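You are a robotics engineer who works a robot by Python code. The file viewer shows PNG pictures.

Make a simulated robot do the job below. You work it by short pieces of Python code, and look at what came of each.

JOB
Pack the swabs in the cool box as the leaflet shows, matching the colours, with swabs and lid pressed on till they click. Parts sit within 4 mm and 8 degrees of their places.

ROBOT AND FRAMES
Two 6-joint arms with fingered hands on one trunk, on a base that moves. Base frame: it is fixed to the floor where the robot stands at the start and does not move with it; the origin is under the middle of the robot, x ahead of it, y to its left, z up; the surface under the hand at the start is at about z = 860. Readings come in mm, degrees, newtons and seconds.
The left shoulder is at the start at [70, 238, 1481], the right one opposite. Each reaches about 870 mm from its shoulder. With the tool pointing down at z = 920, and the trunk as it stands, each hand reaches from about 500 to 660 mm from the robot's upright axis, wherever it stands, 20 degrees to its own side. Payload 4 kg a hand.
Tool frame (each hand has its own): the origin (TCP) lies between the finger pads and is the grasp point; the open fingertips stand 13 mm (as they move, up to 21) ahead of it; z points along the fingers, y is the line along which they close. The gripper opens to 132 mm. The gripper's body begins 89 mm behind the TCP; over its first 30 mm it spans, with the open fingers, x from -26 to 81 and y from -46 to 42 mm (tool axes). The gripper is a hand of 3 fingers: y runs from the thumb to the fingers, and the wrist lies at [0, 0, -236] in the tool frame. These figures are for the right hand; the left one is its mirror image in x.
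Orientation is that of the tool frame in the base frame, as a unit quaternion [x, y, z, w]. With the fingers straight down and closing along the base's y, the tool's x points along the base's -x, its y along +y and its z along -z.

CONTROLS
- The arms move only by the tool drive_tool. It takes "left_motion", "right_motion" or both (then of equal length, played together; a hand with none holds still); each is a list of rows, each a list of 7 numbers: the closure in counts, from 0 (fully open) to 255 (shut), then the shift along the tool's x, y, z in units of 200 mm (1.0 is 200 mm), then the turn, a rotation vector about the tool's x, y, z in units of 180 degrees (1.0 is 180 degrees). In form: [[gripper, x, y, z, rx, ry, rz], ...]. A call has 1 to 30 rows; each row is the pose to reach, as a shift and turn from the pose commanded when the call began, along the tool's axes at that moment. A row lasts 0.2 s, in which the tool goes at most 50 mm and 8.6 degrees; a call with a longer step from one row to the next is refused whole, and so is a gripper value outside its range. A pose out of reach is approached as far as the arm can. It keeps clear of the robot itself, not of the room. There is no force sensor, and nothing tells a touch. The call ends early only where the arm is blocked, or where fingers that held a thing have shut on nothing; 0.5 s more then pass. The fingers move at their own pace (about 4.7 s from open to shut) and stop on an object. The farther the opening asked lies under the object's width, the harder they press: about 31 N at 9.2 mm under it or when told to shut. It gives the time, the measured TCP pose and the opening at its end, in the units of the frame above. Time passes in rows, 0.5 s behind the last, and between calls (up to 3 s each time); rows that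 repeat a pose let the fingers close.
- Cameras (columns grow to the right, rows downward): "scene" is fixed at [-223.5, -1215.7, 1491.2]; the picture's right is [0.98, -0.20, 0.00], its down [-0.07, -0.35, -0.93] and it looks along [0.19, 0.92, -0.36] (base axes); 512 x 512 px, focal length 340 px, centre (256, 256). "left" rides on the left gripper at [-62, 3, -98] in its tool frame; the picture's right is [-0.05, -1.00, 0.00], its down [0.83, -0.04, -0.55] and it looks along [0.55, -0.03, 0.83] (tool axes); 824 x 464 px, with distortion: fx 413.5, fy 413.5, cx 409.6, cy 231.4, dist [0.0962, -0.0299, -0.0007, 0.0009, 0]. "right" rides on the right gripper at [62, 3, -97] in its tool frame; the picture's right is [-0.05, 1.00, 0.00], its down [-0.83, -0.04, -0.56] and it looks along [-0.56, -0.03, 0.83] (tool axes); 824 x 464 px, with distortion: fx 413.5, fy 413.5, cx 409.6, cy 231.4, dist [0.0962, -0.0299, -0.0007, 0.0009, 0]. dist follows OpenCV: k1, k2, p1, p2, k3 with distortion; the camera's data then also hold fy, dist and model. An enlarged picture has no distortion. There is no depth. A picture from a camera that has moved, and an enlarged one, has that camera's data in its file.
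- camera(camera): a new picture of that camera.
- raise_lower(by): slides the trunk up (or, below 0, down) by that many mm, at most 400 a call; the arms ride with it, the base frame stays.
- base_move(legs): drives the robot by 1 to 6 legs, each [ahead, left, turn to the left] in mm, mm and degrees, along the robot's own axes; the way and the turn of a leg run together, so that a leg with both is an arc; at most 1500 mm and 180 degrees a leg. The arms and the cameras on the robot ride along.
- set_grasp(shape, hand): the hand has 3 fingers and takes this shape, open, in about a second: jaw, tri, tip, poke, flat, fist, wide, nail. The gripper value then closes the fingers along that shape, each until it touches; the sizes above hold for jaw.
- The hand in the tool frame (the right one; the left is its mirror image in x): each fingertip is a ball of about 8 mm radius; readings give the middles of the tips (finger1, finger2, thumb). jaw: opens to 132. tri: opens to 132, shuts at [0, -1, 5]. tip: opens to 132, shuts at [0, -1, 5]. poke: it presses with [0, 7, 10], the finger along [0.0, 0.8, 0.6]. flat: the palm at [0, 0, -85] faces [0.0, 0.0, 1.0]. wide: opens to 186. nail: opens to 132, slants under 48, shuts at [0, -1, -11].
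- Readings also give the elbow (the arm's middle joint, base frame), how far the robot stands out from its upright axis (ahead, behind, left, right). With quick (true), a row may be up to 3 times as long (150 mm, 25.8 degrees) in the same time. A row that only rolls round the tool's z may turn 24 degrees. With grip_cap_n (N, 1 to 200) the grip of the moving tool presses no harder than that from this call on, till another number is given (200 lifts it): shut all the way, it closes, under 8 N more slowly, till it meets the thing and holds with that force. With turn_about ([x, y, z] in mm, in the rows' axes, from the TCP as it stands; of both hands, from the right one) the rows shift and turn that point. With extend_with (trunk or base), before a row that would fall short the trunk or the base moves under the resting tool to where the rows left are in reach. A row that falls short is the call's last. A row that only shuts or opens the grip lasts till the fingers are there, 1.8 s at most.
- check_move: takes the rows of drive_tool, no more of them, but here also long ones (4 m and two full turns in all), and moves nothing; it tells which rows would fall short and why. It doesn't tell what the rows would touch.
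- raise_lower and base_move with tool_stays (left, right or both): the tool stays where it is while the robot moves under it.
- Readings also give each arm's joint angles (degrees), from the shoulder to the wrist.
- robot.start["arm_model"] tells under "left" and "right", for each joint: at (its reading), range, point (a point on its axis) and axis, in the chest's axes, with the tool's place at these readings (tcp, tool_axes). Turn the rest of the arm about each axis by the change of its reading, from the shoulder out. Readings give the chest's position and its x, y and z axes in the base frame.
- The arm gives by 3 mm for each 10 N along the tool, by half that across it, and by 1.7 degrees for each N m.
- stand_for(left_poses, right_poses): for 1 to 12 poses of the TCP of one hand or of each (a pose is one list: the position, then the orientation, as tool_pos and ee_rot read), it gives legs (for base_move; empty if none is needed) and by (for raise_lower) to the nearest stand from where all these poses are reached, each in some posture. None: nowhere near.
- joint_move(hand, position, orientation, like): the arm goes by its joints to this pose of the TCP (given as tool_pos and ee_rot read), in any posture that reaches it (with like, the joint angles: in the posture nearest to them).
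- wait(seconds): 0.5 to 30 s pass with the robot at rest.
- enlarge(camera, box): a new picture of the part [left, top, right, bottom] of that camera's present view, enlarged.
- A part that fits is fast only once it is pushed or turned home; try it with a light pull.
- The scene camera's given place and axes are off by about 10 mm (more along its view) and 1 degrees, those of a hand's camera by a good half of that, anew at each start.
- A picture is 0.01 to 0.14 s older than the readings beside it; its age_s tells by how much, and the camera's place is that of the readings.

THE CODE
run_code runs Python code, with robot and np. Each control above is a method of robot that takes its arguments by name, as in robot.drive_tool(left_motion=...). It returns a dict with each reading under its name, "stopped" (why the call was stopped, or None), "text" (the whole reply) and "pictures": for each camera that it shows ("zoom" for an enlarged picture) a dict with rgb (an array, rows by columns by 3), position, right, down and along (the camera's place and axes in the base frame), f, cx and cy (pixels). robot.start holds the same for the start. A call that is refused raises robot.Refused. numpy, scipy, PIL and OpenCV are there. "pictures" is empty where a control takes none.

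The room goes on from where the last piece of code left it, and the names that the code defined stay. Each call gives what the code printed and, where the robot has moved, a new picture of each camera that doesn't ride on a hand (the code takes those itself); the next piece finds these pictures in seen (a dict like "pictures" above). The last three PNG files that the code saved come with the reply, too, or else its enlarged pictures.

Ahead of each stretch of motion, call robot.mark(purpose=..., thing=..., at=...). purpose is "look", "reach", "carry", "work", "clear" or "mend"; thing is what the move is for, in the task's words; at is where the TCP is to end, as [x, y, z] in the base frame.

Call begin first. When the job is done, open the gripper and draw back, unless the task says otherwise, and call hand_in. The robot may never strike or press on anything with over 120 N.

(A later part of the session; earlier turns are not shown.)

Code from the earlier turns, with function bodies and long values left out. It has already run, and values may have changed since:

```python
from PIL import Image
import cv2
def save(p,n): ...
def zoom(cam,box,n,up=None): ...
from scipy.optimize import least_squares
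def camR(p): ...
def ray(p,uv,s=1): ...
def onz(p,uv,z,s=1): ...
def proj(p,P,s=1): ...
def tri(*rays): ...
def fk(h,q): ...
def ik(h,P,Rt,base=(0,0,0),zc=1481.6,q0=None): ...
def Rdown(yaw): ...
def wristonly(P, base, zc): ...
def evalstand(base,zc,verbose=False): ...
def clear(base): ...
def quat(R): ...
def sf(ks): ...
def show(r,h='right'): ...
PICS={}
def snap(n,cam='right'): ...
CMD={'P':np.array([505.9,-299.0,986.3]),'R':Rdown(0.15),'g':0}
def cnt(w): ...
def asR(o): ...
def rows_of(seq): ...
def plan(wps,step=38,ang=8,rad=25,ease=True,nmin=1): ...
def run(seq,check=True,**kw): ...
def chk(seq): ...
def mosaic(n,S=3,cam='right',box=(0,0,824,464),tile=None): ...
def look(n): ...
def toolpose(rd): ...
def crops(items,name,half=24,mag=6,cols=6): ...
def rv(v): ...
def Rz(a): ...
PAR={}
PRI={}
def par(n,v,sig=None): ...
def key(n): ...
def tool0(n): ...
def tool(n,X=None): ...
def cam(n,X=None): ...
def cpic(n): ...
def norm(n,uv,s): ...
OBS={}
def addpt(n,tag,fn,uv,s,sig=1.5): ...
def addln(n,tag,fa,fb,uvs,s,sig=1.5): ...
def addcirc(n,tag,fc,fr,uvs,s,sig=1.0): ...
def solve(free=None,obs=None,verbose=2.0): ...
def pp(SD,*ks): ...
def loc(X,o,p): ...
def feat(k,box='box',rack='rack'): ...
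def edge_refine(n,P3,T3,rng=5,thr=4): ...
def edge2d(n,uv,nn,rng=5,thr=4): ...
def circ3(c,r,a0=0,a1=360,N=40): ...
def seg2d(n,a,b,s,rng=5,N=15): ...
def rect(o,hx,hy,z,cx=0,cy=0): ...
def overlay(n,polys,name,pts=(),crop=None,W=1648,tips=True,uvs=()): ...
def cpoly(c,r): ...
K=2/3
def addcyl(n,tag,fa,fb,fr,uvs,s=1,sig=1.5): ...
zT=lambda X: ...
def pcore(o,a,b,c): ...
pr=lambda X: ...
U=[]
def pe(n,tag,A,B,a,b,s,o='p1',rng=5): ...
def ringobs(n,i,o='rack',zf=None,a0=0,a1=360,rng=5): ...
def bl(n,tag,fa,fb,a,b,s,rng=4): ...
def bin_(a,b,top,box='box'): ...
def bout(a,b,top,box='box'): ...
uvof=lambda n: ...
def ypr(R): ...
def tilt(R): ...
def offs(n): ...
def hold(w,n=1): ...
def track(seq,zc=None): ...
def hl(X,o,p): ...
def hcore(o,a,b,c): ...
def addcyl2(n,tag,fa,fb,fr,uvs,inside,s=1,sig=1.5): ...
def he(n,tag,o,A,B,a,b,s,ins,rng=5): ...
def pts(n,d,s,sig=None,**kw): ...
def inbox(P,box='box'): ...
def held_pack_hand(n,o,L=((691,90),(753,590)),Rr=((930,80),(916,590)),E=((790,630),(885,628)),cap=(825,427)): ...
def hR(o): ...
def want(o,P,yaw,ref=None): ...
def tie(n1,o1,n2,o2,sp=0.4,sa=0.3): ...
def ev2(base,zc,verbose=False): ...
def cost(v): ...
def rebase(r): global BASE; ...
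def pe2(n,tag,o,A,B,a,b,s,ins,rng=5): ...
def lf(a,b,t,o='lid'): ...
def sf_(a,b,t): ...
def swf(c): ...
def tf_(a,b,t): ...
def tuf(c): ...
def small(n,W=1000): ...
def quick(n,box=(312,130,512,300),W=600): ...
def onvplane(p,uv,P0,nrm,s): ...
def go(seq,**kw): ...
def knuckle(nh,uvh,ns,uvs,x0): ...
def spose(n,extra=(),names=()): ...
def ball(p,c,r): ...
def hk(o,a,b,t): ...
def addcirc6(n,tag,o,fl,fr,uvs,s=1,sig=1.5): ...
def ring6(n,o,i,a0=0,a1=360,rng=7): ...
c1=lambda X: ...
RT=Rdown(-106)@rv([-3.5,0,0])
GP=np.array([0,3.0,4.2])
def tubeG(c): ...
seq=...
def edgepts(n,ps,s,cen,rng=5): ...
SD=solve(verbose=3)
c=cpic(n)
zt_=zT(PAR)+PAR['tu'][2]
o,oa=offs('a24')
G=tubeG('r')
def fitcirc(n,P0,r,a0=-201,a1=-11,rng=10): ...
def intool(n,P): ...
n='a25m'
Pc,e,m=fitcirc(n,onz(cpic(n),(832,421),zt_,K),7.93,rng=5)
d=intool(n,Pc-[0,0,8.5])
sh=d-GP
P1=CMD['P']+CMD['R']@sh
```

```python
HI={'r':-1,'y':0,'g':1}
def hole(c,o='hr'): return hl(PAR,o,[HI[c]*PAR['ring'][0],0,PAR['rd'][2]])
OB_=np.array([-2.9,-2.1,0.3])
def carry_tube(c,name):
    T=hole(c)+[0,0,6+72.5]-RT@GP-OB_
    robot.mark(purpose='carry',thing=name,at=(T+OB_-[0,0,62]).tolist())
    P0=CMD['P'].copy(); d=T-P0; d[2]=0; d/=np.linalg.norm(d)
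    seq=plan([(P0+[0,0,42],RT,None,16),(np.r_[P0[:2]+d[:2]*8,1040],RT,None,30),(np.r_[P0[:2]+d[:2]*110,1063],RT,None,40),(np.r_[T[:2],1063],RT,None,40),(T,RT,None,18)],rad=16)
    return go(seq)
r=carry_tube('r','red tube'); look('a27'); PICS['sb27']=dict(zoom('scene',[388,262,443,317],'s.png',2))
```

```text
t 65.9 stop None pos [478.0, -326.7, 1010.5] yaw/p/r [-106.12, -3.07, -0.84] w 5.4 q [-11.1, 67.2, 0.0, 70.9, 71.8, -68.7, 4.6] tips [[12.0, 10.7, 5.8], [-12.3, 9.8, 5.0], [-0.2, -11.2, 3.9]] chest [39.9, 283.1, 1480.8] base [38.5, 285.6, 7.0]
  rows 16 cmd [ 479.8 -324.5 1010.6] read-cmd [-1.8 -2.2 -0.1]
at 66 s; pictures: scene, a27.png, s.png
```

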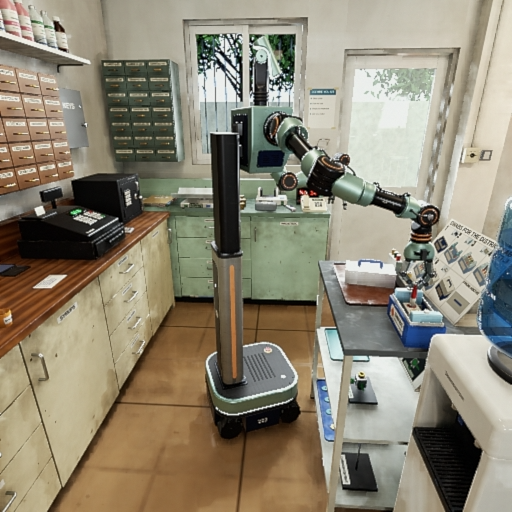

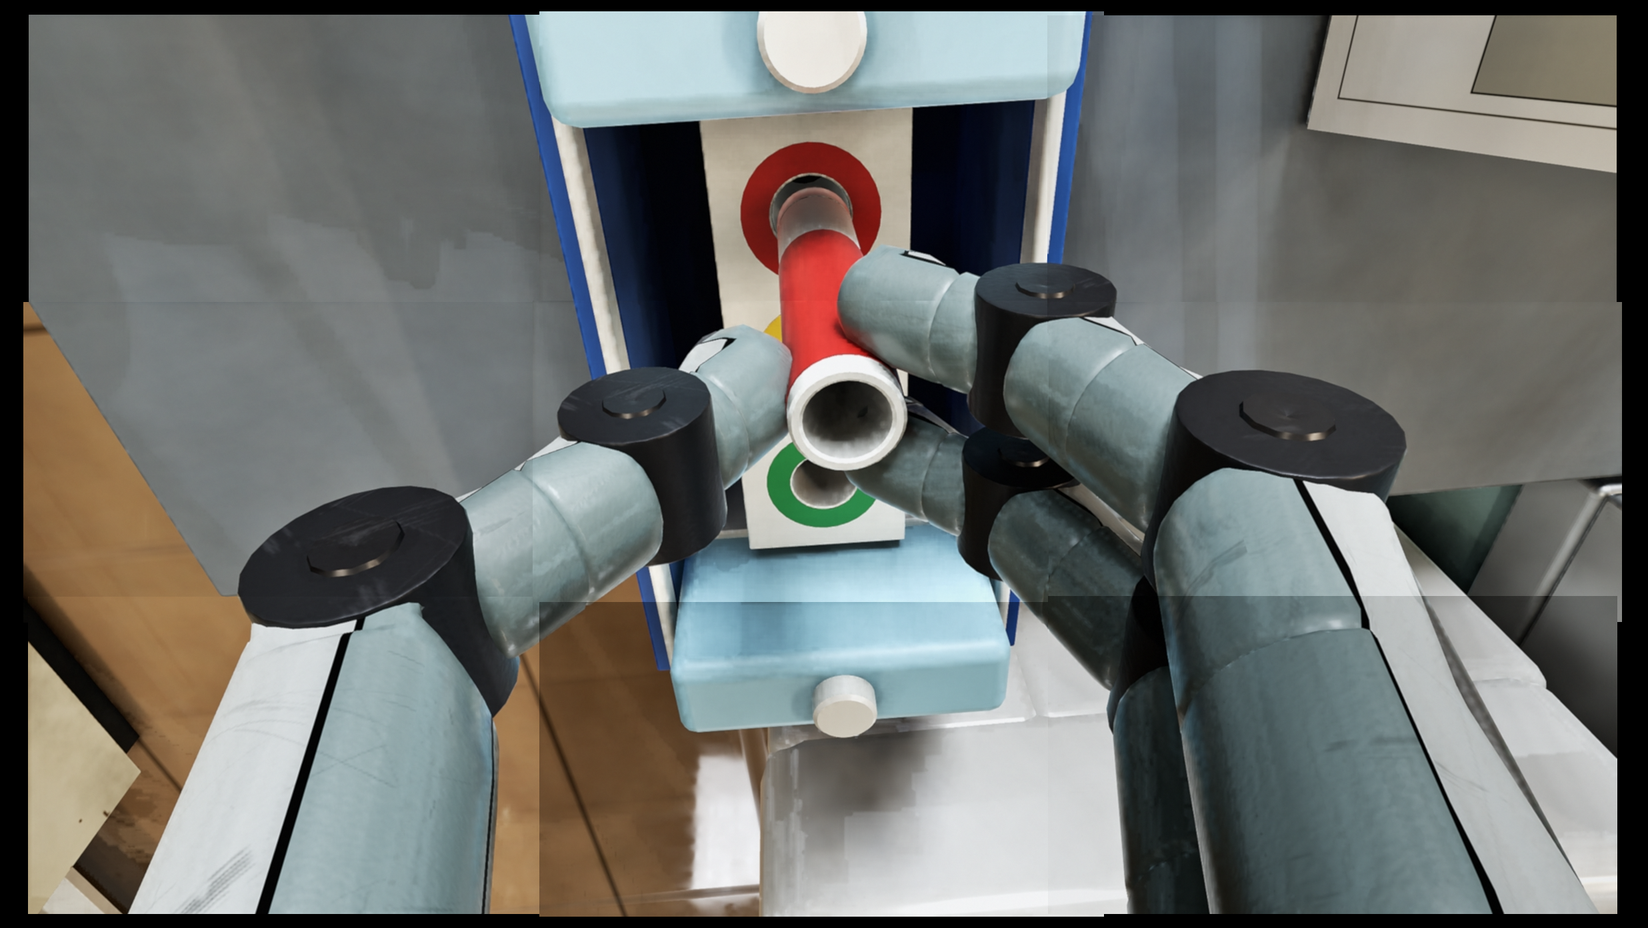

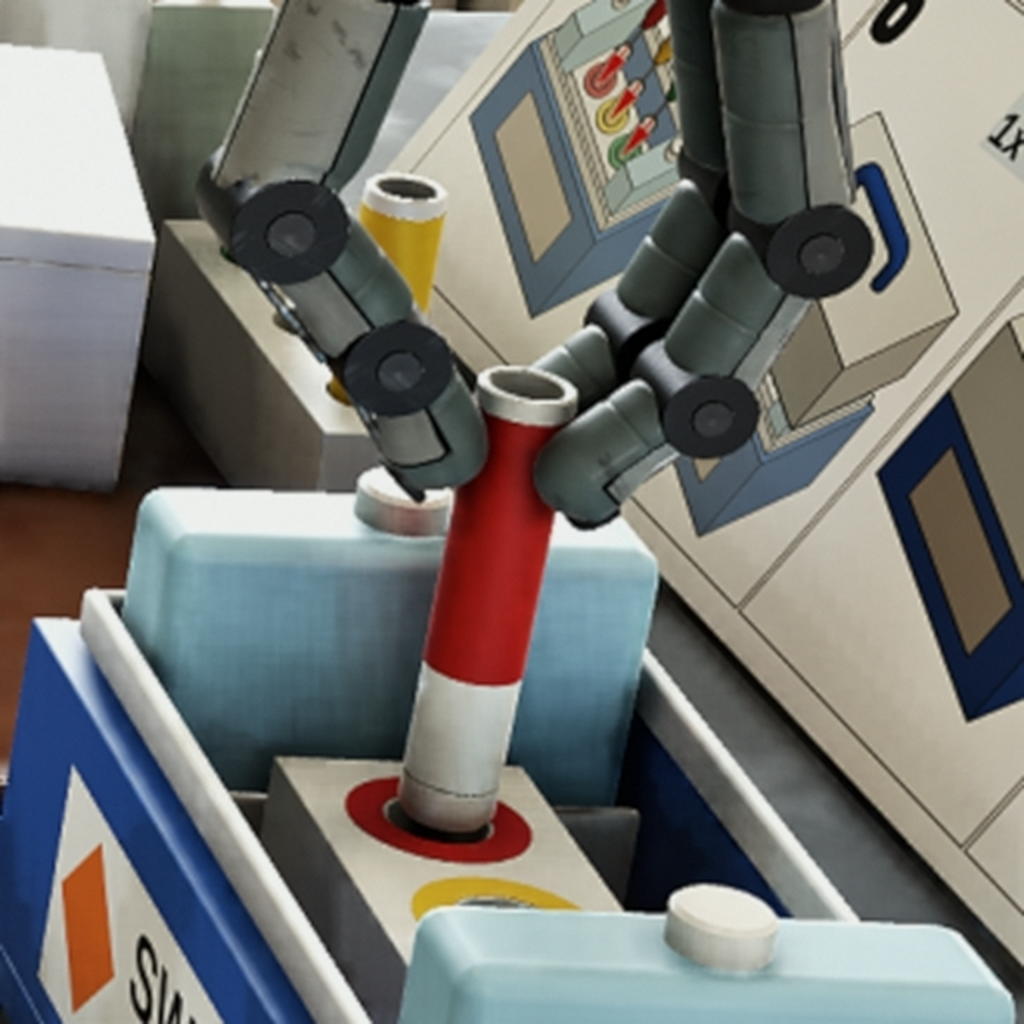

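```python
par('tl',[81,27,8.05],[2,4,0.1])
def tcirc(n,o,tag,fh,fr,a0,a1,rng,sig=1.5,N=30):
    """circle on held thing o at height fh; angles in the base frame"""
    Pl,Tl=circ3(np.array([0,0,fh(PAR)]),fr(PAR),a0,a1,N)
    u=edge_refine(n,np.array([hl(PAR,o,p) for p in Pl]),Tl@hR(o).T,rng=rng); UU[(n,tag)]=u
    if len(u)>3: addcirc6(n,tag,o,lambda X:[0,0,fh(X)],fr,u,1,sig)
def tsil(n,o,tag,side,h0,h1,fr,rng,sig=1.5):
    O,R=cam(n); ax=hR(o)[:,2]; Pm=np.array([hl(PAR,o,[0,0,h]) for h in np.linspace(h0,h1,14)]); e=np.cross(Pm[7]-O,ax); e/=np.linalg.norm(e)
    if (e@R[:,0])*side<0: e=-e
    u=edge_refine(n,Pm+e*fr(PAR),np.tile(ax,(14,1)),rng=rng); UU[(n,tag)]=u
    if len(u)>3: addcyl2(n,tag,lambda X:hl(X,o,[0,0,h0]),lambda X:hl(X,o,[0,0,h1]),fr,u,proj(cpic(n),Pm[7])[0],1,sig)
UU={}
tL=lambda X:X['tl'][0]; tB=lambda X:X['tl'][1]; tR=lambda X:X['tl'][2]; tRt=lambda X:X['tu'][1]
def tube_init(n,sn,o,c,top_h,band_h,top_s):
    P,R=tool(n); par(o,np.r_[P+R@GP-[0,0,72.5],0,0,0],[20,20,5,5,5,0.01])
    addpt(n,'i_top',lambda X:hl(X,o,[0,0,tL(X)]),top_h,K,2); addpt(sn,'i_top',lambda X:hl(X,o,[0,0,tL(X)]),top_s,2,2)
    addpt(n,'i_band',lambda X:hl(X,o,[8*np.cos(np.radians(74)),8*np.sin(np.radians(74)),tB(X)]),band_h,K,4)
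def tube_fit(n,sn,o,c,rng=6,extra=(),sband=True,sh=(30,56)):
    ring6(n,'hr',HI[c],85,275,rng=rng); UU[(n,'ring')]=U[-1][1]
    tcirc(n,o,'top',tL,tRt,-106-90,-106+80,min(rng,5)); tcirc(n,o,'band',tB,tR,74-55,74+65,rng)
    tsil(n,o,'sl',-1,34,52,tR,rng)
    tsil(sn,o,'sl',-1,*sh,tR,4,0.6); tsil(sn,o,'sr',1,*sh,tR,4,0.6)
    if sband: tcirc(sn,o,'band',tB,tR,232-55,232+55,4,0.8)
    OBS.pop((n,'i_band'),None); OBS.pop((n,'i_top'),None)
    return spose(n,[o]+list(extra),[sn])
def tube_show(n,sn,o,c):
    pl=[np.array([hl(PAR,o,p) for p in cpoly(np.array([0,0,h]),8)]) for h in (0,tB(PAR),tL(PAR))]+[cpoly(hole(c),8.6),cpoly(hole(c),15.5)]
    overlay(n,pl,'o1.png',crop=(1040,150,1440,750),W=640,tips=False,uvs=np.vstack([u for k,u in UU.items() if k[0]==n]))
    uv=proj(cpic(sn),hl(PAR,o,[0,0,40]))[0].astype(int); x0=max(0,uv[0]-100); y0=int(np.clip(uv[1]-150,0,212))
    overlay(sn,pl,'o2.png',crop=(x0,y0,x0+200,y0+300),W=640,uvs=np.vstack([u for k,u in UU.items() if k[0]==sn]))
    Image.fromarray(np.hstack([np.array(Image.open(f)) for f in ('o1.png','o2.png')])).save('o1.png'); import os; os.remove('o2.png')
    print('bottom-hole',np.round(PAR[o][:3]-hole(c),2).tolist(),'tilt',np.round(PAR[o][3:5],2).tolist())
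n='a27m'; sn='sb27'
pts(n,{'sh--':(657,670),'sh+-':(1015,645),'lc':(1307,129),'fc':(1338,98),'r1':(1472,93)},K,sig=2)
addpt(n,'k1',hk('hr',1,-1,1),(750,549),K); addpt(n,'k2',hk('hr',1,1,1),(904,539),K); addpt(n,'cap1',c1,(845,717),K,2)
addpt(sn,'k1',hk('hr',-1,-1,1),(276,758),2,2.5); addpt(sn,'k2',hk('hr',-1,1,1),(522,766),2,2.5)
tube_init(n,sn,'t27','r',(847,419),(820,230),(527,383)); spose(n,['t27','tl'],[sn])
tube_fit(n,sn,'t27','r',extra=['tl']); SD=tube_fit(n,sn,'t27','r',rng=4,extra=['tl']); pp(SD,'t27','tl','pose_a27'); tube_show(n,sn,'t27','r')
```

```text
rms 0.38
rms 0.31
rms 0.27
t27 [480.37, -328.32, 934.06, -0.33, 0.72, -0.0] +- [0.17, 0.22, 1.7, 0.29, 0.17, 0.01]
tl [81.29, 26.15, 8.02] +- [1.69, 1.71, 0.06]
pose_a27 [-0.05, -0.52, -0.08, 0.0, 0.03, 0.05] +- [0.12, 0.15, 0.28, 0.07, 0.06, 0.06]
bottom-hole [0.35, -0.83, 5.66] tilt [-0.33, 0.72]
at 66 s; pictures: o1.png
```

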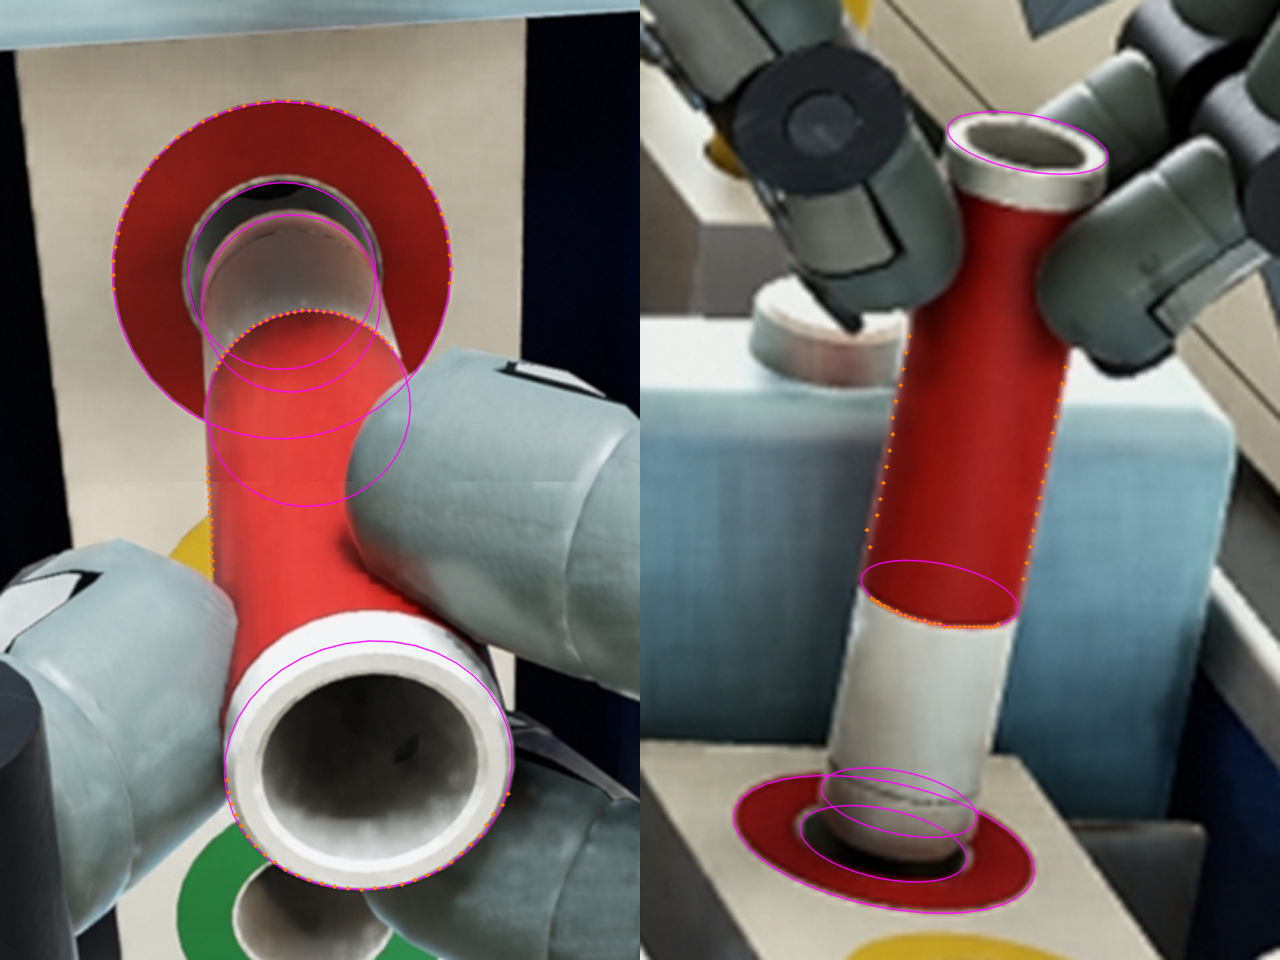

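```python
PAR['t27'][:3]=hl(PAR,'t27',[0,0,-2.8]); PAR['tl']=PAR['tl']+[2.8,2.8,0]; PRI['tl']=(PAR['tl'].copy(),np.array([.2,.3,.05]))
H=hole('r')
w0=want('t27',H+[0,0,1.5],0); w1=want('t27',H+[0,0,-7],0); REF=(CMD['P'].copy(),CMD['R'].copy())
r=run(plan([(*w0,None,2),(*w1,None,3)],rad=0.3,ease=False)); look('a28'); small('a28',824); PICS['sb28']=dict(zoom('scene',[388,262,443,317],'s.png',1))
```

```text
t 66.9 stop None pos [475.7, -326.2, 1000.8] yaw/p/r [-106.11, -3.87, -0.38] w 5.4 q [-11.9, 66.6, 0.0, 70.4, 72.2, -67.0, 3.8] tips [[12.0, 10.7, 5.8], [-12.3, 9.8, 5.0], [-0.2, -11.2, 3.9]] chest [39.9, 283.1, 1480.8] base [38.5, 285.6, 7.0]
  rows 4 cmd [ 478.5 -324.1 1000.8] read-cmd [-2.8 -2.1  0. ]
at 67 s; pictures: scene, a28.png, s.png
```

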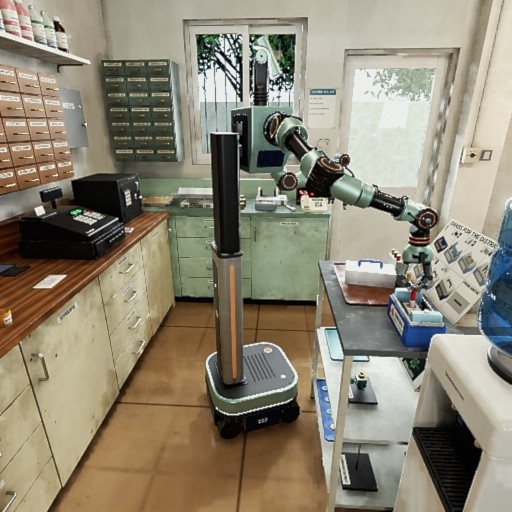

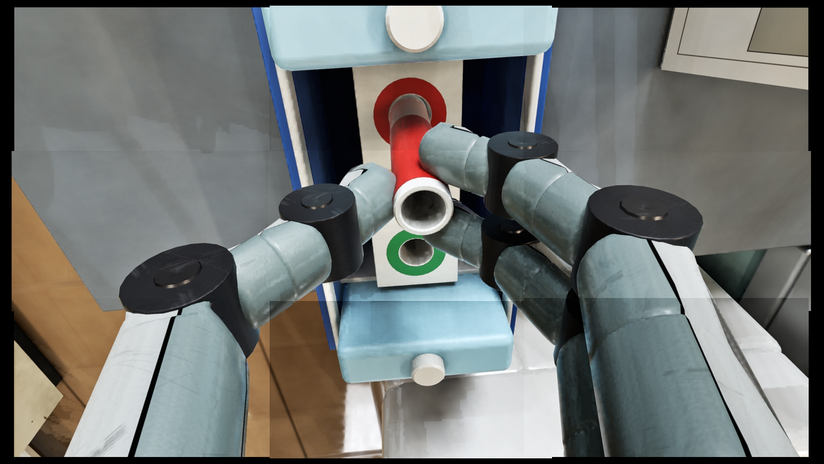

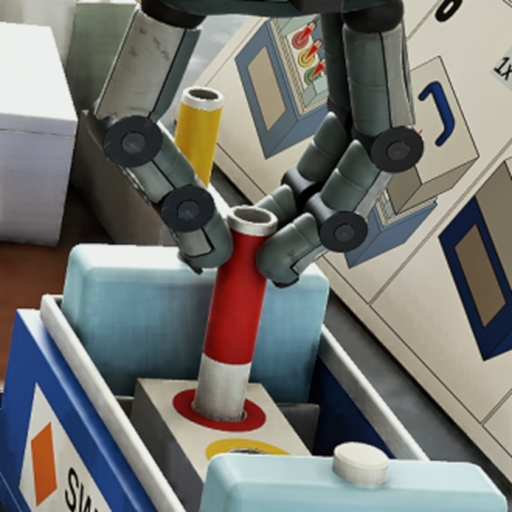

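```python
w2=want('t27',H+[0.4,0,-56.8],0,REF)
r=go(plan([(*w2,None,12)])); snap('a29'); small('a29',824)
robot.mark(purpose='clear',thing='red tube',at=(CMD['P']+[0,0,45]).tolist())
r=run(hold(26)); look('a30'); small('a30',824); PICS['sb30']=dict(zoom('scene',[388,262,443,317],'s.png',1))
```

```text
t 68.6 stop None pos [475.6, -325.7, 951.5] yaw/p/r [-106.11, -3.87, -0.38] w 5.3 q [-3.8, 56.8, 0.0, 61.3, 62.7, -67.3, -2.4] tips [[12.0, 10.7, 5.8], [-12.3, 9.8, 5.0], [-0.2, -11.2, 3.9]] chest [39.5, 283.6, 1480.9] base [38.5, 285.6, 6.9]
  rows 6 cmd [ 478.9 -324.1  951. ] read-cmd [-3.3 -1.6  0.5]
t 69.7 stop None pos [476.2, -325.9, 950.6] yaw/p/r [-106.11, -3.96, -0.32] w 25.4 q [-3.9, 56.7, 0.0, 61.3, 62.7, -67.2, -2.4] tips [[11.7, 20.3, 5.8], [-12.5, 20.7, 4.8], [0.1, -21.6, 3.4]] chest [39.8, 283.3, 1480.8] base [38.5, 285.6, 7.0]
  rows 1 cmd [ 478.9 -324.1  951. ] read-cmd [-2.7 -1.8 -0.4]
at 70 s; pictures: scene, a29.png, a30.png, s.png
```

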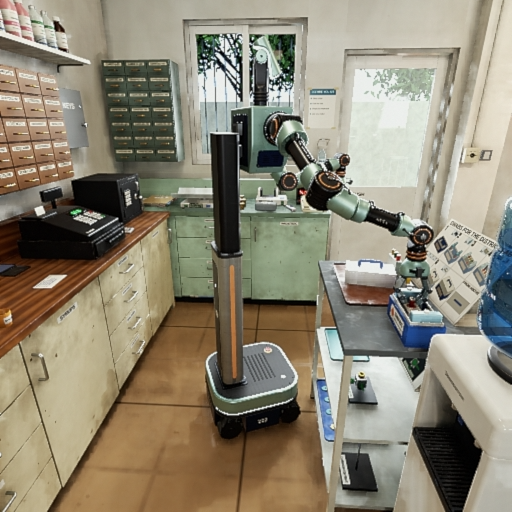

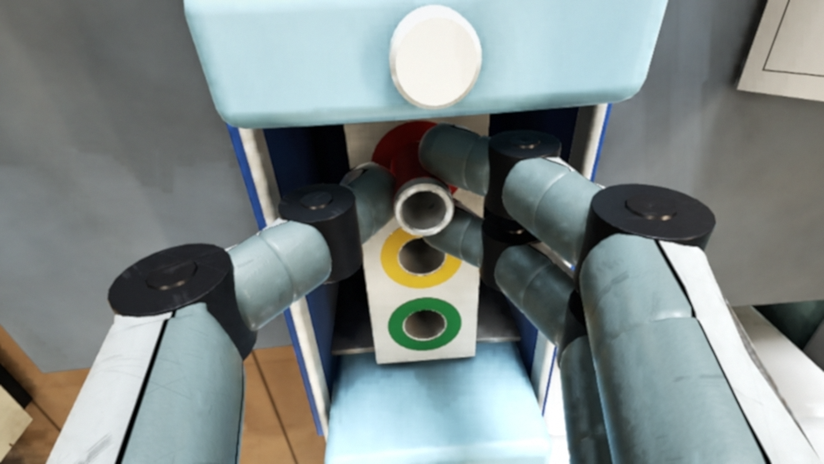

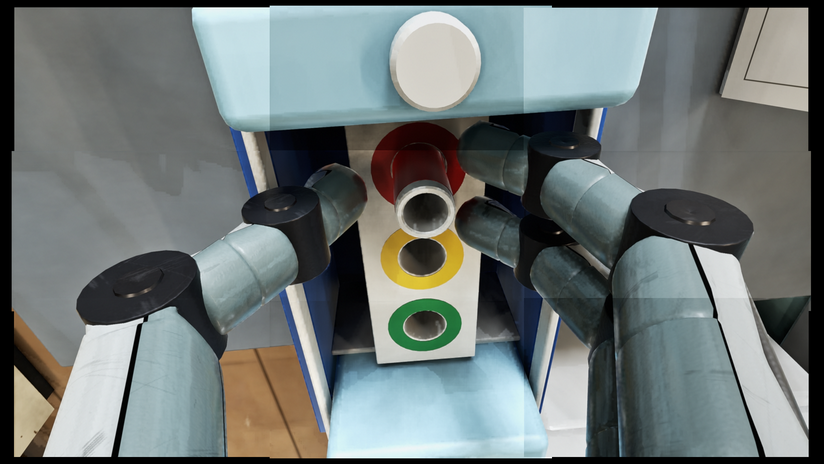

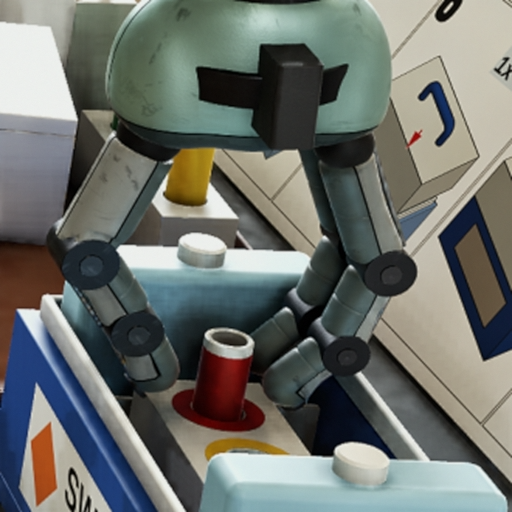

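```python
OS_=np.array([-2.9,-2.0,0.5])
def fetch_tube(c,name,n1,n2):
    G=tubeG(c); robot.mark(purpose='reach',thing=name,at=G.tolist())
    seq=plan([(CMD['P']+[0,0,48],RT,32,20),(G-OS_+[-10,-20,54],RT,32,44),(G-OS_+[0,0,24],RT,32,20)],rad=16)
    go(seq); look(n1); small(n1,824)
    Pc,e,m=fitcirc(n1+'m',np.r_[PAR['tu'+c],zt_],7.93,rng=12); print(Pc,e,m); assert e<0.15 and m>30
    o,_=offs(n1); G=Pc-[0,0,8.5]-RT@GP
    go(plan([(G-o+[0,0,13],RT,28,12),(G-o,RT,26,8)],rad=4)); look(n2); small(n2,824)
    Pc,e,m=fitcirc(n2+'m',Pc,7.93,rng=14); d=intool(n2+'m',Pc-[0,0,8.5]); print(Pc,e,m,d); assert e<0.15 and m>30
    sh=(d-GP)*0.7; sh[2]=0; assert np.linalg.norm(sh)<3
    P1=CMD['P']+CMD['R']@sh
    run([(P1,CMD['R'],cnt(20)),(P1,CMD['R'],cnt(0))],grip_cap_n=8)
fetch_tube('y','yellow tube','a31','a32'); look('a33'); small('a33',824)
```

```text
t 72.3 stop None pos [614.1, -110.6, 965.7] yaw/p/r [-105.96, -3.19, -0.61] w 31.9 q [21.0, 27.8, 0.0, 67.3, 25.3, -87.2, 12.6] tips [[12.1, 24.5, 5.3], [-12.4, 23.5, 5.2], [0.2, -24.2, 4.5]] chest [41.9, 285.5, 1480.8] base [38.5, 285.6, 7.0]
  rows 11 cmd [ 615.3 -108.8  966.1] read-cmd [-1.2 -1.8 -0.4]
[ 617.1 -111.8  947.1] 0.03 40
t 73.6 stop None pos [612.9, -110.9, 942.7] yaw/p/r [-106.21, -3.33, -0.8] w 24.7 q [21.5, 26.6, 0.0, 62.7, 24.3, -83.3, 11.2] tips [[12.2, 20.3, 6.3], [-12.1, 22.0, 6.0], [0.1, -22.0, 3.7]] chest [41.9, 285.5, 1480.8] base [38.5, 285.6, 7.0]
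  rows 4 cmd [ 615.5 -109.3  942.7] read-cmd [-2.6 -1.6 -0. ]
[ 615.7 -111.6  947.1] 0.02 39 [0.4 3.4 4.5]
t 75.5 stop None pos [613.3, -111.0, 943.1] yaw/p/r [-106.12, -3.32, -0.8] w 8.6 q [21.8, 26.5, 0.0, 62.4, 24.2, -83.2, 11.1] tips [[12.2, 10.9, 4.8], [-12.2, 9.6, 4.3], [0.0, -12.4, 3.4]] chest [41.9, 285.5, 1480.8] base [38.5, 285.6, 7.0]
  rows 2 cmd [ 615.8 -109.1  942.7] read-cmd [-2.5 -1.9  0.4]
at 75 s; pictures: scene, a31.png, a32.png, a33.png
```

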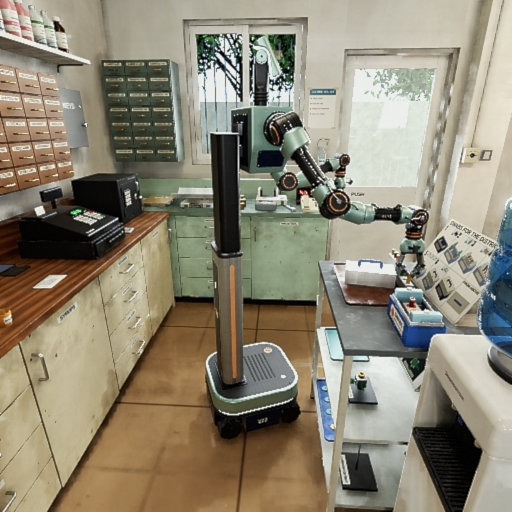

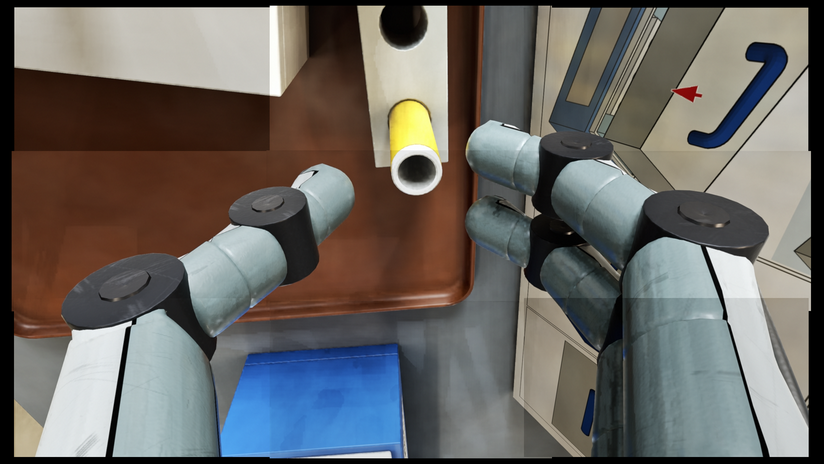

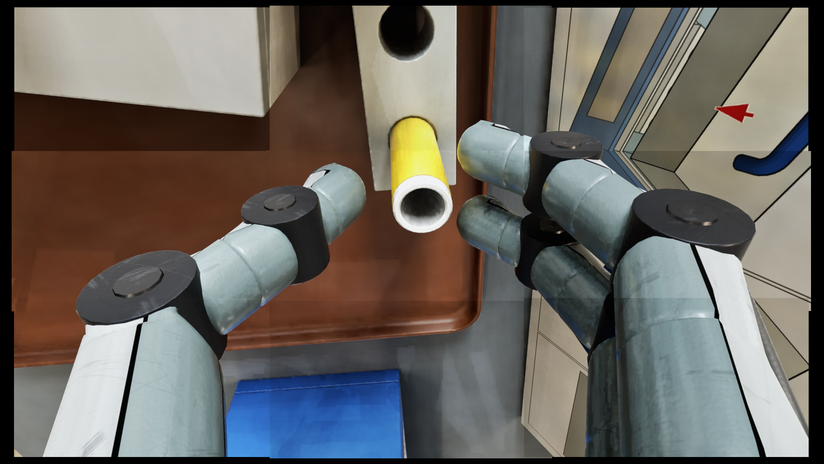

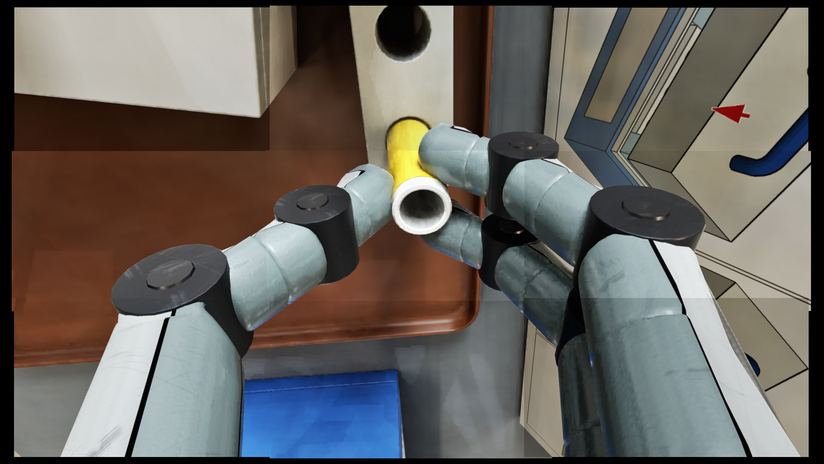

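```python
def carry_tube(c,name):
    T=hole(c)+[0,0,5+75.5]-RT@GP-OB_
    robot.mark(purpose='carry',thing=name,at=(T+OB_-[0,0,62]).tolist())
    P0=CMD['P'].copy(); d=T-P0; d[2]=0; d/=np.linalg.norm(d)
    seq=plan([(P0+[0,0,46],RT,None,16),(np.r_[P0[:2]+d[:2]*8,1040],RT,None,30),(np.r_[P0[:2]+d[:2]*110,1064],RT,None,40),(np.r_[T[:2],1062],RT,None,40),(T,RT,None,18)],rad=16)
    return go(seq)
r=carry_tube('y','yellow tube'); look('a34'); PICS['sb34']=dict(zoom('scene',[388,266,443,321],'s.png',2))
```

```text
t 79.2 stop None pos [465.7, -362.3, 1012.7] yaw/p/r [-106.05, -3.17, -0.77] w 8.1 q [-11.2, 68.8, 0.0, 64.7, 75.6, -67.4, -2.0] tips [[11.5, 9.7, 5.2], [-12.2, 9.6, 4.3], [0.0, -12.4, 3.4]] chest [40.8, 282.5, 1480.4] base [38.5, 285.6, 7.0]
  rows 16 cmd [ 469.7 -359.1 1012.7] read-cmd [-4.  -3.2  0. ]
at 79 s; pictures: scene, a34.png, s.png
```

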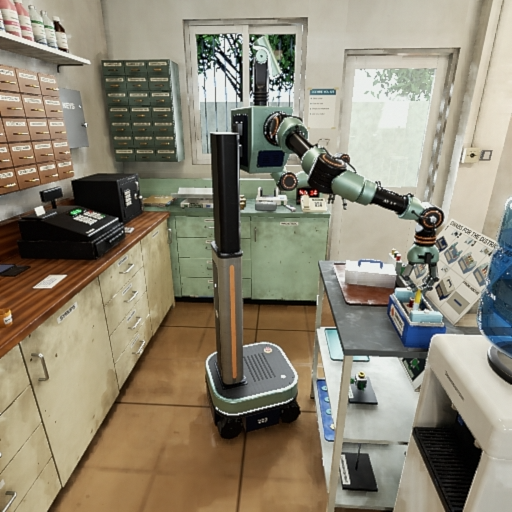

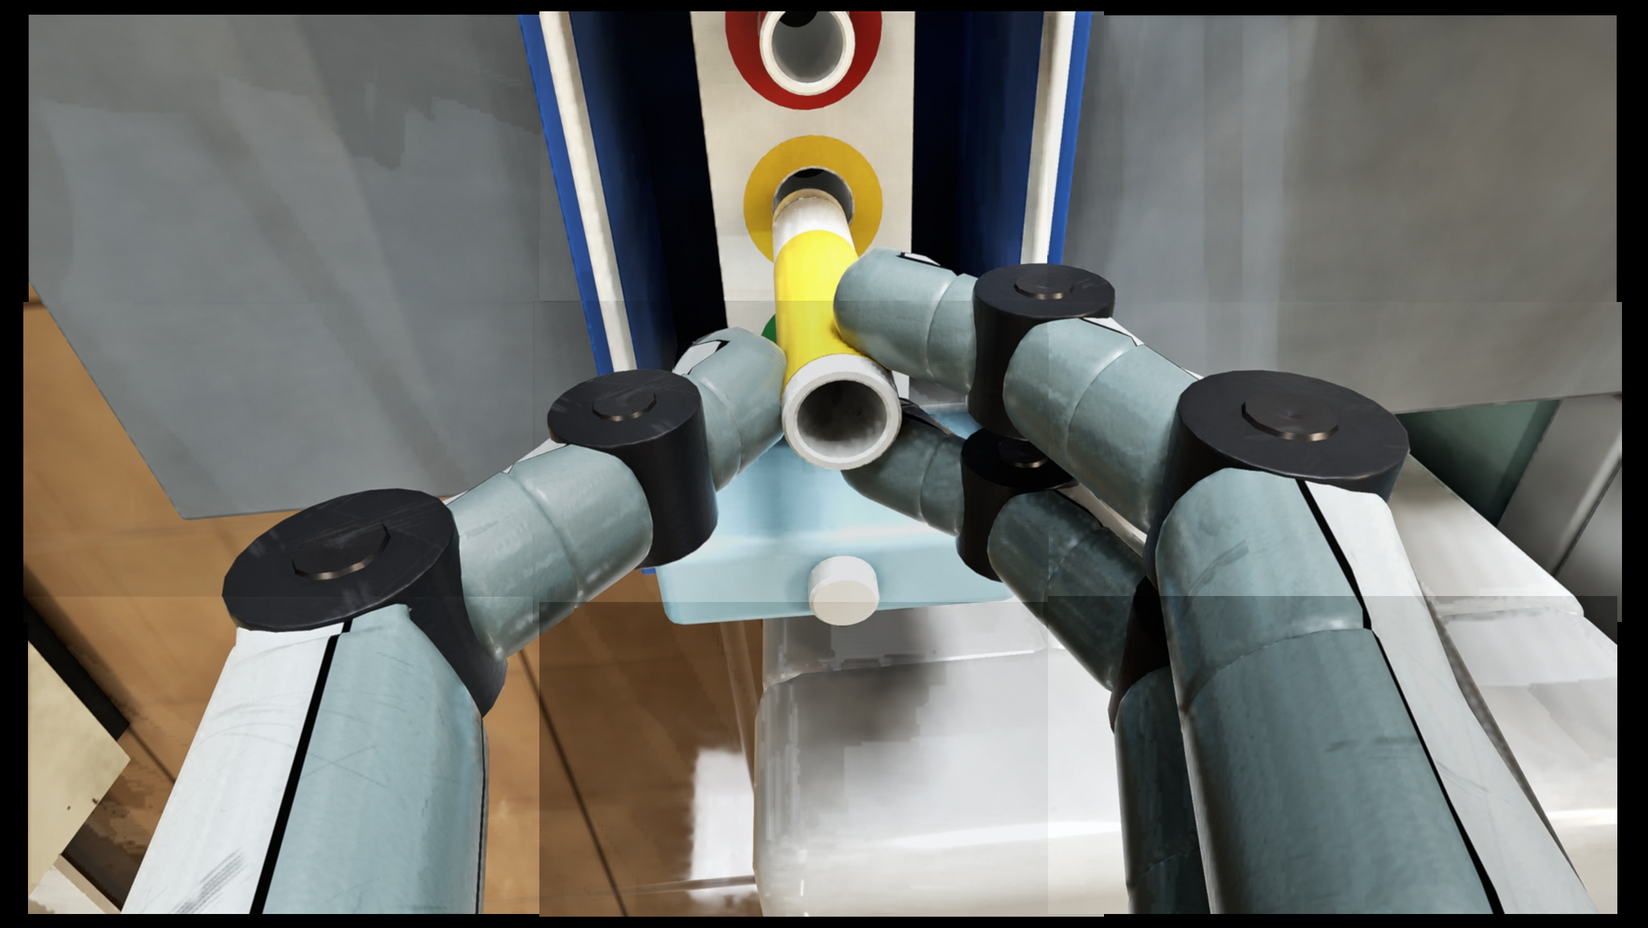

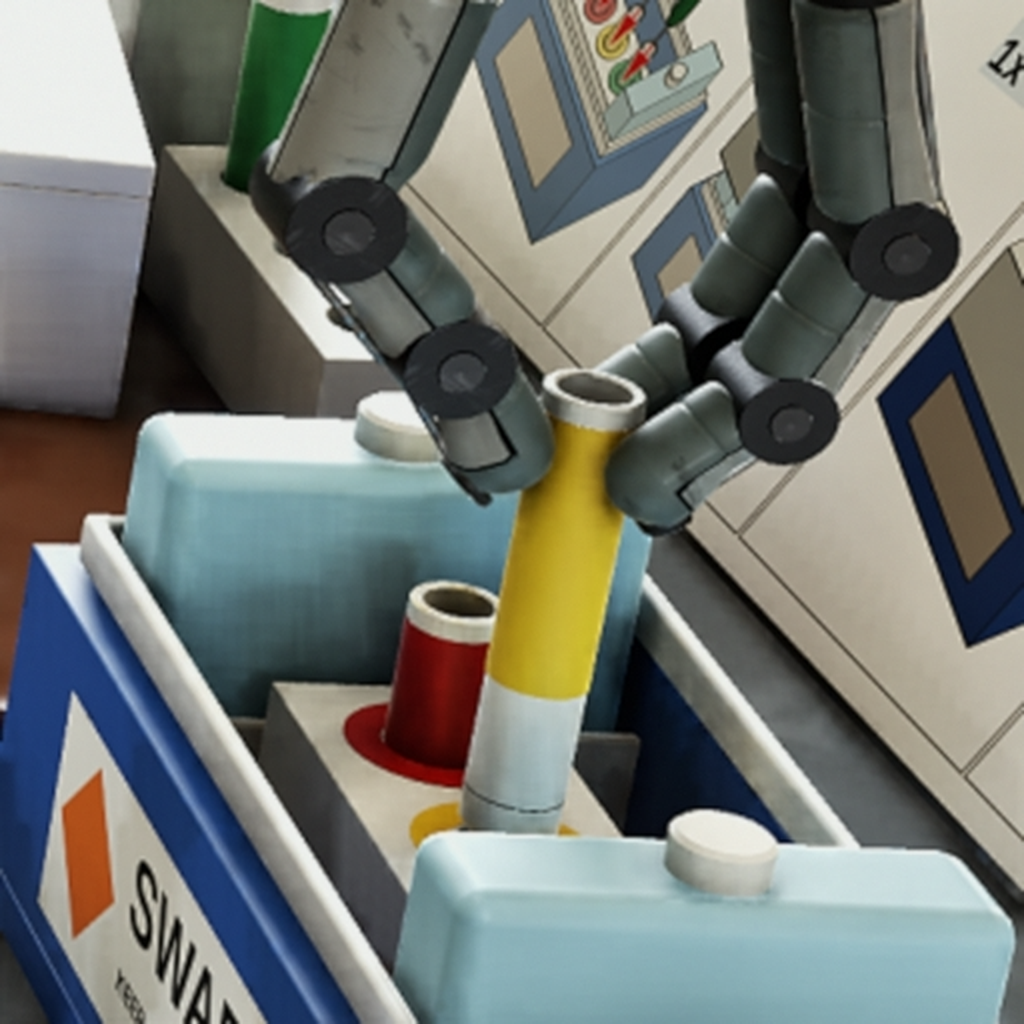

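```python
RK='hr'
def newrack(name):
    global RK
    par(name,PAR[RK].copy(),[.6,.6,.03,.02,.02,.3]); RK=name
def hole(c,o=None): return hl(PAR,o or RK,[HI[c]*PAR['ring'][0],0,PAR['rd'][2]])
def boxlines(n,ymin=20,yl=350,yr=255,rng=7):
    for tag,fa,fb,ym in (('s1',feat('sh-+'),feat('sh--'),yl),('s2',feat('sh++'),feat('sh+-'),yr),('i2',bin_(1,1,0),bin_(1,-1,0),yr),('i4',bin_(-1,1,0),bin_(-1,-1,0),yl)):
        Pm=np.linspace(fa(PAR),fb(PAR),80); uv=proj(cpic(n),Pm,K); ok=(uv[:,1]>ymin)&(uv[:,1]<ym)
        u=edge_refine(n,Pm[ok],np.tile((Pm[1]-Pm[0]),(ok.sum(),1)),rng=rng); UU[(n,tag)]=u
        if len(u)>4: addln(n,tag,fa,fb,u,1,1.5)
def tube_fit(n,sn,o,c,rng=6,extra=(),sband=True,sh=(33,58)):
    ring6(n,RK,HI[c],85,275,rng=rng+3); UU[(n,'ring')]=U[-1][1]
    tcirc(n,o,'top',tL,tRt,-106-90,-106+80,min(rng,5)); tcirc(n,o,'band',tB,tR,74-55,74+65,rng)
    tsil(n,o,'sl',-1,37,55,tR,rng)
    tsil(sn,o,'sl',-1,*sh,tR,4,0.6); tsil(sn,o,'sr',1,*sh,tR,4,0.6)
    if sband: tcirc(sn,o,'band',tB,tR,232-55,232+55,4,0.8)
    OBS.pop((n,'i_band'),None); OBS.pop((n,'i_top'),None)
    return spose(n,[o,RK]+list(extra),[sn])
n='a34m'; sn='sb34'; newrack('hr34')
addpt(n,'cap1',c1,(844,602),K,2); pts(n,{'tc':(182,519)},K,sig=2); boxlines(n,rng=10)
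addpt(sn,'k1',hk(RK,-1,-1,1),(274,683),2,2.5)
tube_init(n,sn,'t34','y',(841.5,418),(814,230),(594,386)); spose(n,['t34'],[sn]); boxlines(n)
tube_fit(n,sn,'t34','y'); SD=tube_fit(n,sn,'t34','y',rng=4); pp(SD,'t34',RK,'pose_a34'); tube_show(n,sn,'t34','y')
print('red top',tri(ray(cpic(n),(808,44),K),ray(cpic(sn),(458,600),2)),hole('r'))
```

```text
rms 0.19
rms 0.33
  big ('sb34', 'sl') 3.3
rms 0.31
  big ('sb34', 'sl') 3.2
t34 [468.0, -363.41, 934.06, -0.73, 1.03, -0.0] +- [0.21, 0.27, 0.12, 0.19, 0.17, 0.01]
hr34 [469.79, -362.2, 869.04, -0.13, -0.02, -106.26] +- [0.16, 0.26, 0.03, 0.02, 0.02, 0.26]
pose_a34 [0.27, 0.14, -0.01, 0.04, -0.01, -0.02] +- [0.15, 0.26, 0.22, 0.08, 0.06, 0.07]
bottom-hole [-1.77, -1.34, 5.58] tilt [-0.73, 1.03]
red top (array([ 479.5, -326.6,  957.6]), [0.2, 0.2]) [ 479.9 -327.5  928.4]
at 79 s; pictures: o1.png
```

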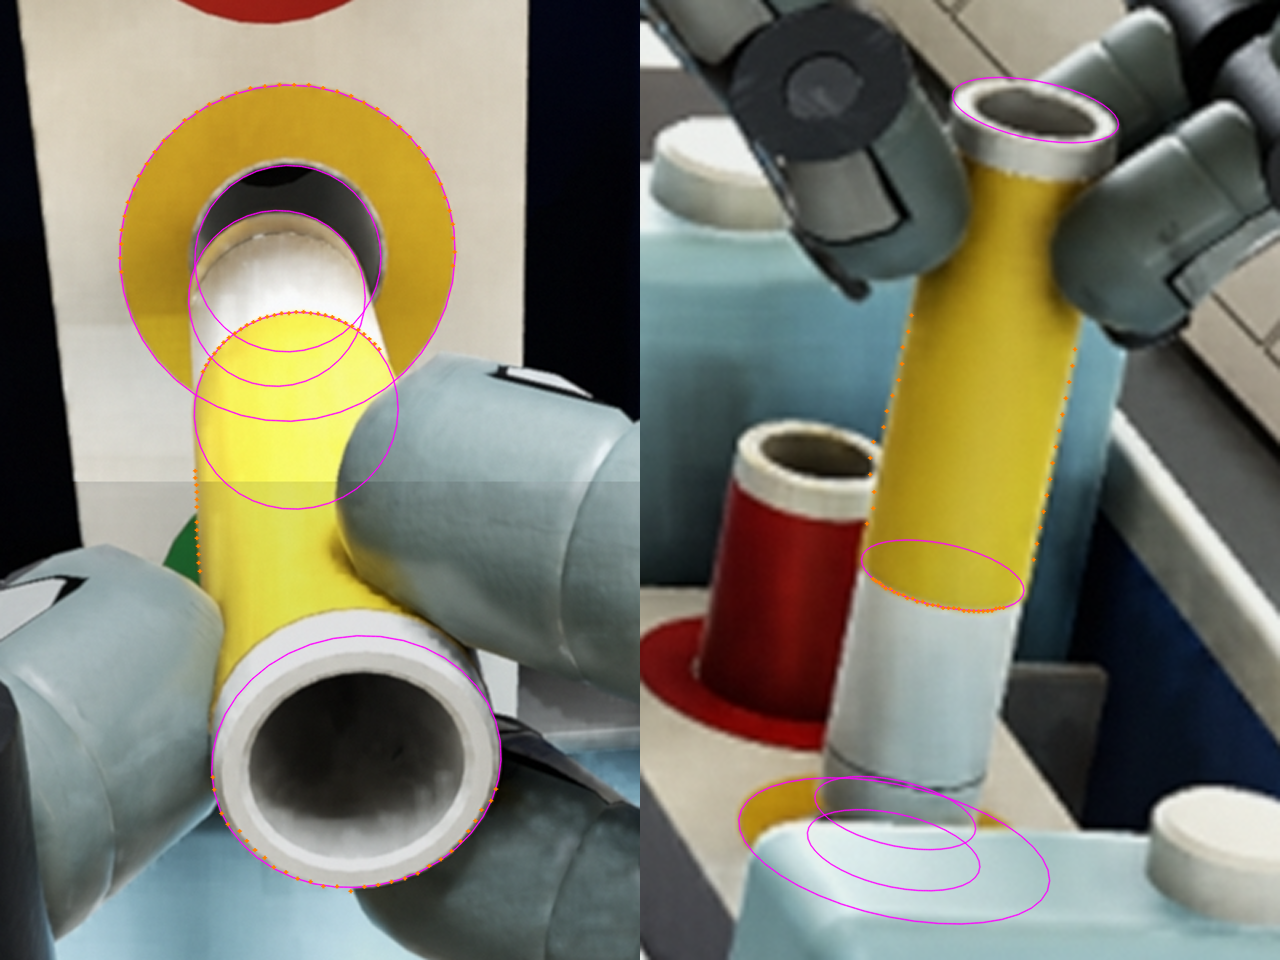

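```python
del OBS[('sb34','sl')]; SD=spose(n,['t34',RK],[sn]); print(PAR['t34'][:3]-hole('y'),PAR['t34'][3:])
def recheck(n0,o0,name,c):
    """new picture; the thing is taken to sit in the hand as before, its band and the ring are fitted anew"""
    look(name); small(name,824); n=name+'m'; o='t'+name[1:]; P0,R0_=tool(n0); P1,R1=tool(n); D=R1@R0_.T; ax=D@hR(o0)[:,2]
    par(o,np.r_[P1+D@(PAR[o0][:3]-P0),-np.degrees(ax[1]),np.degrees(ax[0]),0],[20,20,5,5,5,.01])
    def res(X,C):
        Pa,Ra=tool(n0,X); Pb,Rb=tool(n,X)
        return np.concatenate([(Ra.T@(hl(X,o0,[0,0,h])-Pa)-Rb.T@(hl(X,o,[0,0,h])-Pb))/s for h,s in ((0,.3),(76,.1))])
    OBS[(n,'tie')]=res
    for rg in (12,6,4):
        boxlines(n,rng=rg); ring6(n,RK,HI[c],85,275,rng=rg); tcirc(n,o,'band',tB,tR,74-55,74+65,6); spose(n,[o])
    d=PAR[o][:3]-hole(c); print('recheck bottom-hole',np.round(d,2).tolist(),np.round(PAR[o][3:5],2).tolist()); return o,d
H=hole('y'); r=run(plan([(*want('t34',H+[0,0,2.0],0),None,3)],ease=False)); o,d=recheck('a34m','t34','a35','y')
```

```text
rms 0.25
[-1.7 -1.4  5.6] [-0.8  1.  -0. ]
t 79.9 stop None pos [466.0, -361.9, 1009.1] yaw/p/r [-106.1, -4.01, 0.01] w 8.1 q [-11.6, 68.6, 0.0, 64.1, 77.0, -66.3, -3.0] tips [[11.5, 9.7, 5.2], [-12.2, 9.6, 4.3], [0.0, -12.4, 3.4]] chest [40.7, 282.4, 1480.4] base [38.5, 285.6, 7.0]
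  rows 2 cmd [ 470.1 -358.8 1009.2] read-cmd [-4.1 -3.1 -0.1]
rms 0.16
rms 0.16
rms 0.16
recheck bottom-hole [-0.49, 0.27, 2.37] [-0.01, 0.09]
at 80 s; pictures: scene, a35.png
```

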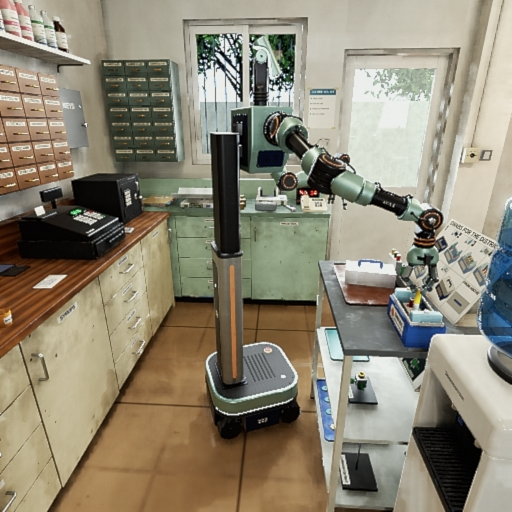

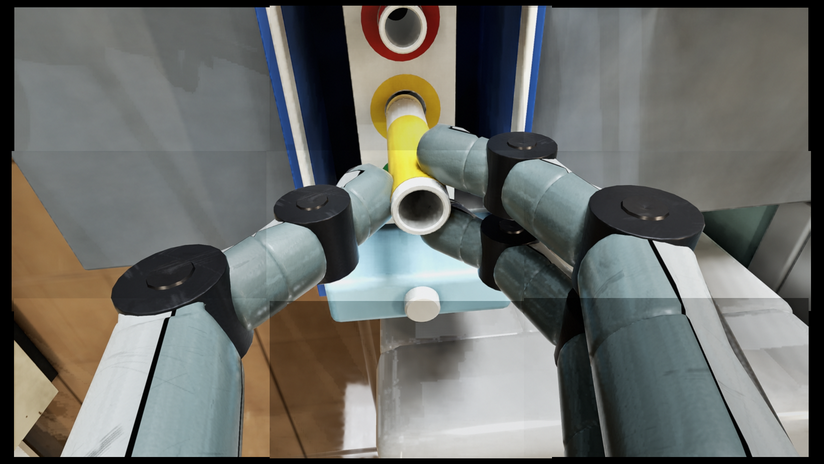

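```python
def slip(n0,n1,box=(1200,570,1330,690)):
    x0,y0,x1,y1=box
    def g(n):
        im=cv2.GaussianBlur(PICS[n]['rgb'].astype(np.float32).mean(2),(0,0),1.5); return np.hypot(cv2.Sobel(im,cv2.CV_32F,1,0),cv2.Sobel(im,cv2.CV_32F,0,1))
    m=cv2.matchTemplate(g(n1)[y0-45:y1+45,x0-45:x1+45],g(n0)[y0:y1,x0:x1],cv2.TM_CCOEFF_NORMED); j,i=np.unravel_index(m.argmax(),m.shape); return i-45,j-45,round(float(m.max()),2)
def insert_tube(n0,o,c,name,n1,n2):
    H=hole(c); REF=(CMD['P'].copy(),CMD['R'].copy())
    run(plan([(*want(o,H+[0,0,1.0],0),None,2),(*want(o,H+[0,0,-7],0),None,3)],rad=0.3,ease=False)); look(n1); small(n1,824)
    s=slip(n0,n1+'m'); dz=offs(n1)[0][2]-offs(n0)[0][2]; print('slip',s,dz); assert abs(s[1])<5 and abs(s[0])<8 and dz<2.2
    go(plan([(*want(o,H+[0.2,0,-56.3],0,REF),None,12)]))
    robot.mark(purpose='clear',thing=name,at=(CMD['P']+[0,0,45]).tolist())
    run(hold(26)); look(n2); small(n2,824); PICS['sb'+n2[1:]]=dict(zoom('scene',[388,266,443,321],'s.png',1))
insert_tube('a35m',o,'y','yellow tube','a36','a37')
```

```text
t 81.0 stop None pos [467.6, -361.2, 1000.3] yaw/p/r [-106.11, -4.56, -0.15] w 8.1 q [-9.9, 66.6, 0.0, 62.7, 75.0, -66.1, -4.0] tips [[11.5, 9.7, 5.2], [-12.2, 9.6, 4.3], [0.0, -12.4, 3.4]] chest [40.9, 282.5, 1480.4] base [38.5, 285.6, 7.0]
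  rows 4 cmd [ 470.5 -359.   999.8] read-cmd [-2.9 -2.2  0.5]
slip (np.int64(1), np.int64(-1), 0.97) -0.11300217729240103
t 82.7 stop None pos [468.2, -361.4, 952.7] yaw/p/r [-106.04, -4.63, -0.24] w 8.4 q [-0.2, 57.2, 0.0, 52.1, 65.2, -66.1, -11.0] tips [[11.5, 9.7, 5.2], [-12.2, 9.6, 4.3], [0.0, -12.4, 3.4]] chest [40.1, 284.4, 1479.4] base [38.5, 285.6, 7.0]
  rows 6 cmd [ 470.7 -359.   950.5] read-cmd [-2.5 -2.4  2.2]
t 83.8 stop None pos [468.6, -361.2, 950.2] yaw/p/r [-106.11, -4.56, -0.15] w 27.1 q [-0.2, 57.1, 0.0, 52.1, 65.2, -66.0, -10.9] tips [[12.5, 20.6, 5.1], [-11.7, 20.8, 5.4], [0.0, -22.0, 3.7]] chest [40.7, 283.9, 1481.2] base [38.5, 285.6, 7.0]
  rows 1 cmd [ 470.7 -359.   950.5] read-cmd [-2.1 -2.2 -0.3]
at 84 s; pictures: scene, a36.png, a37.png, s.png
```

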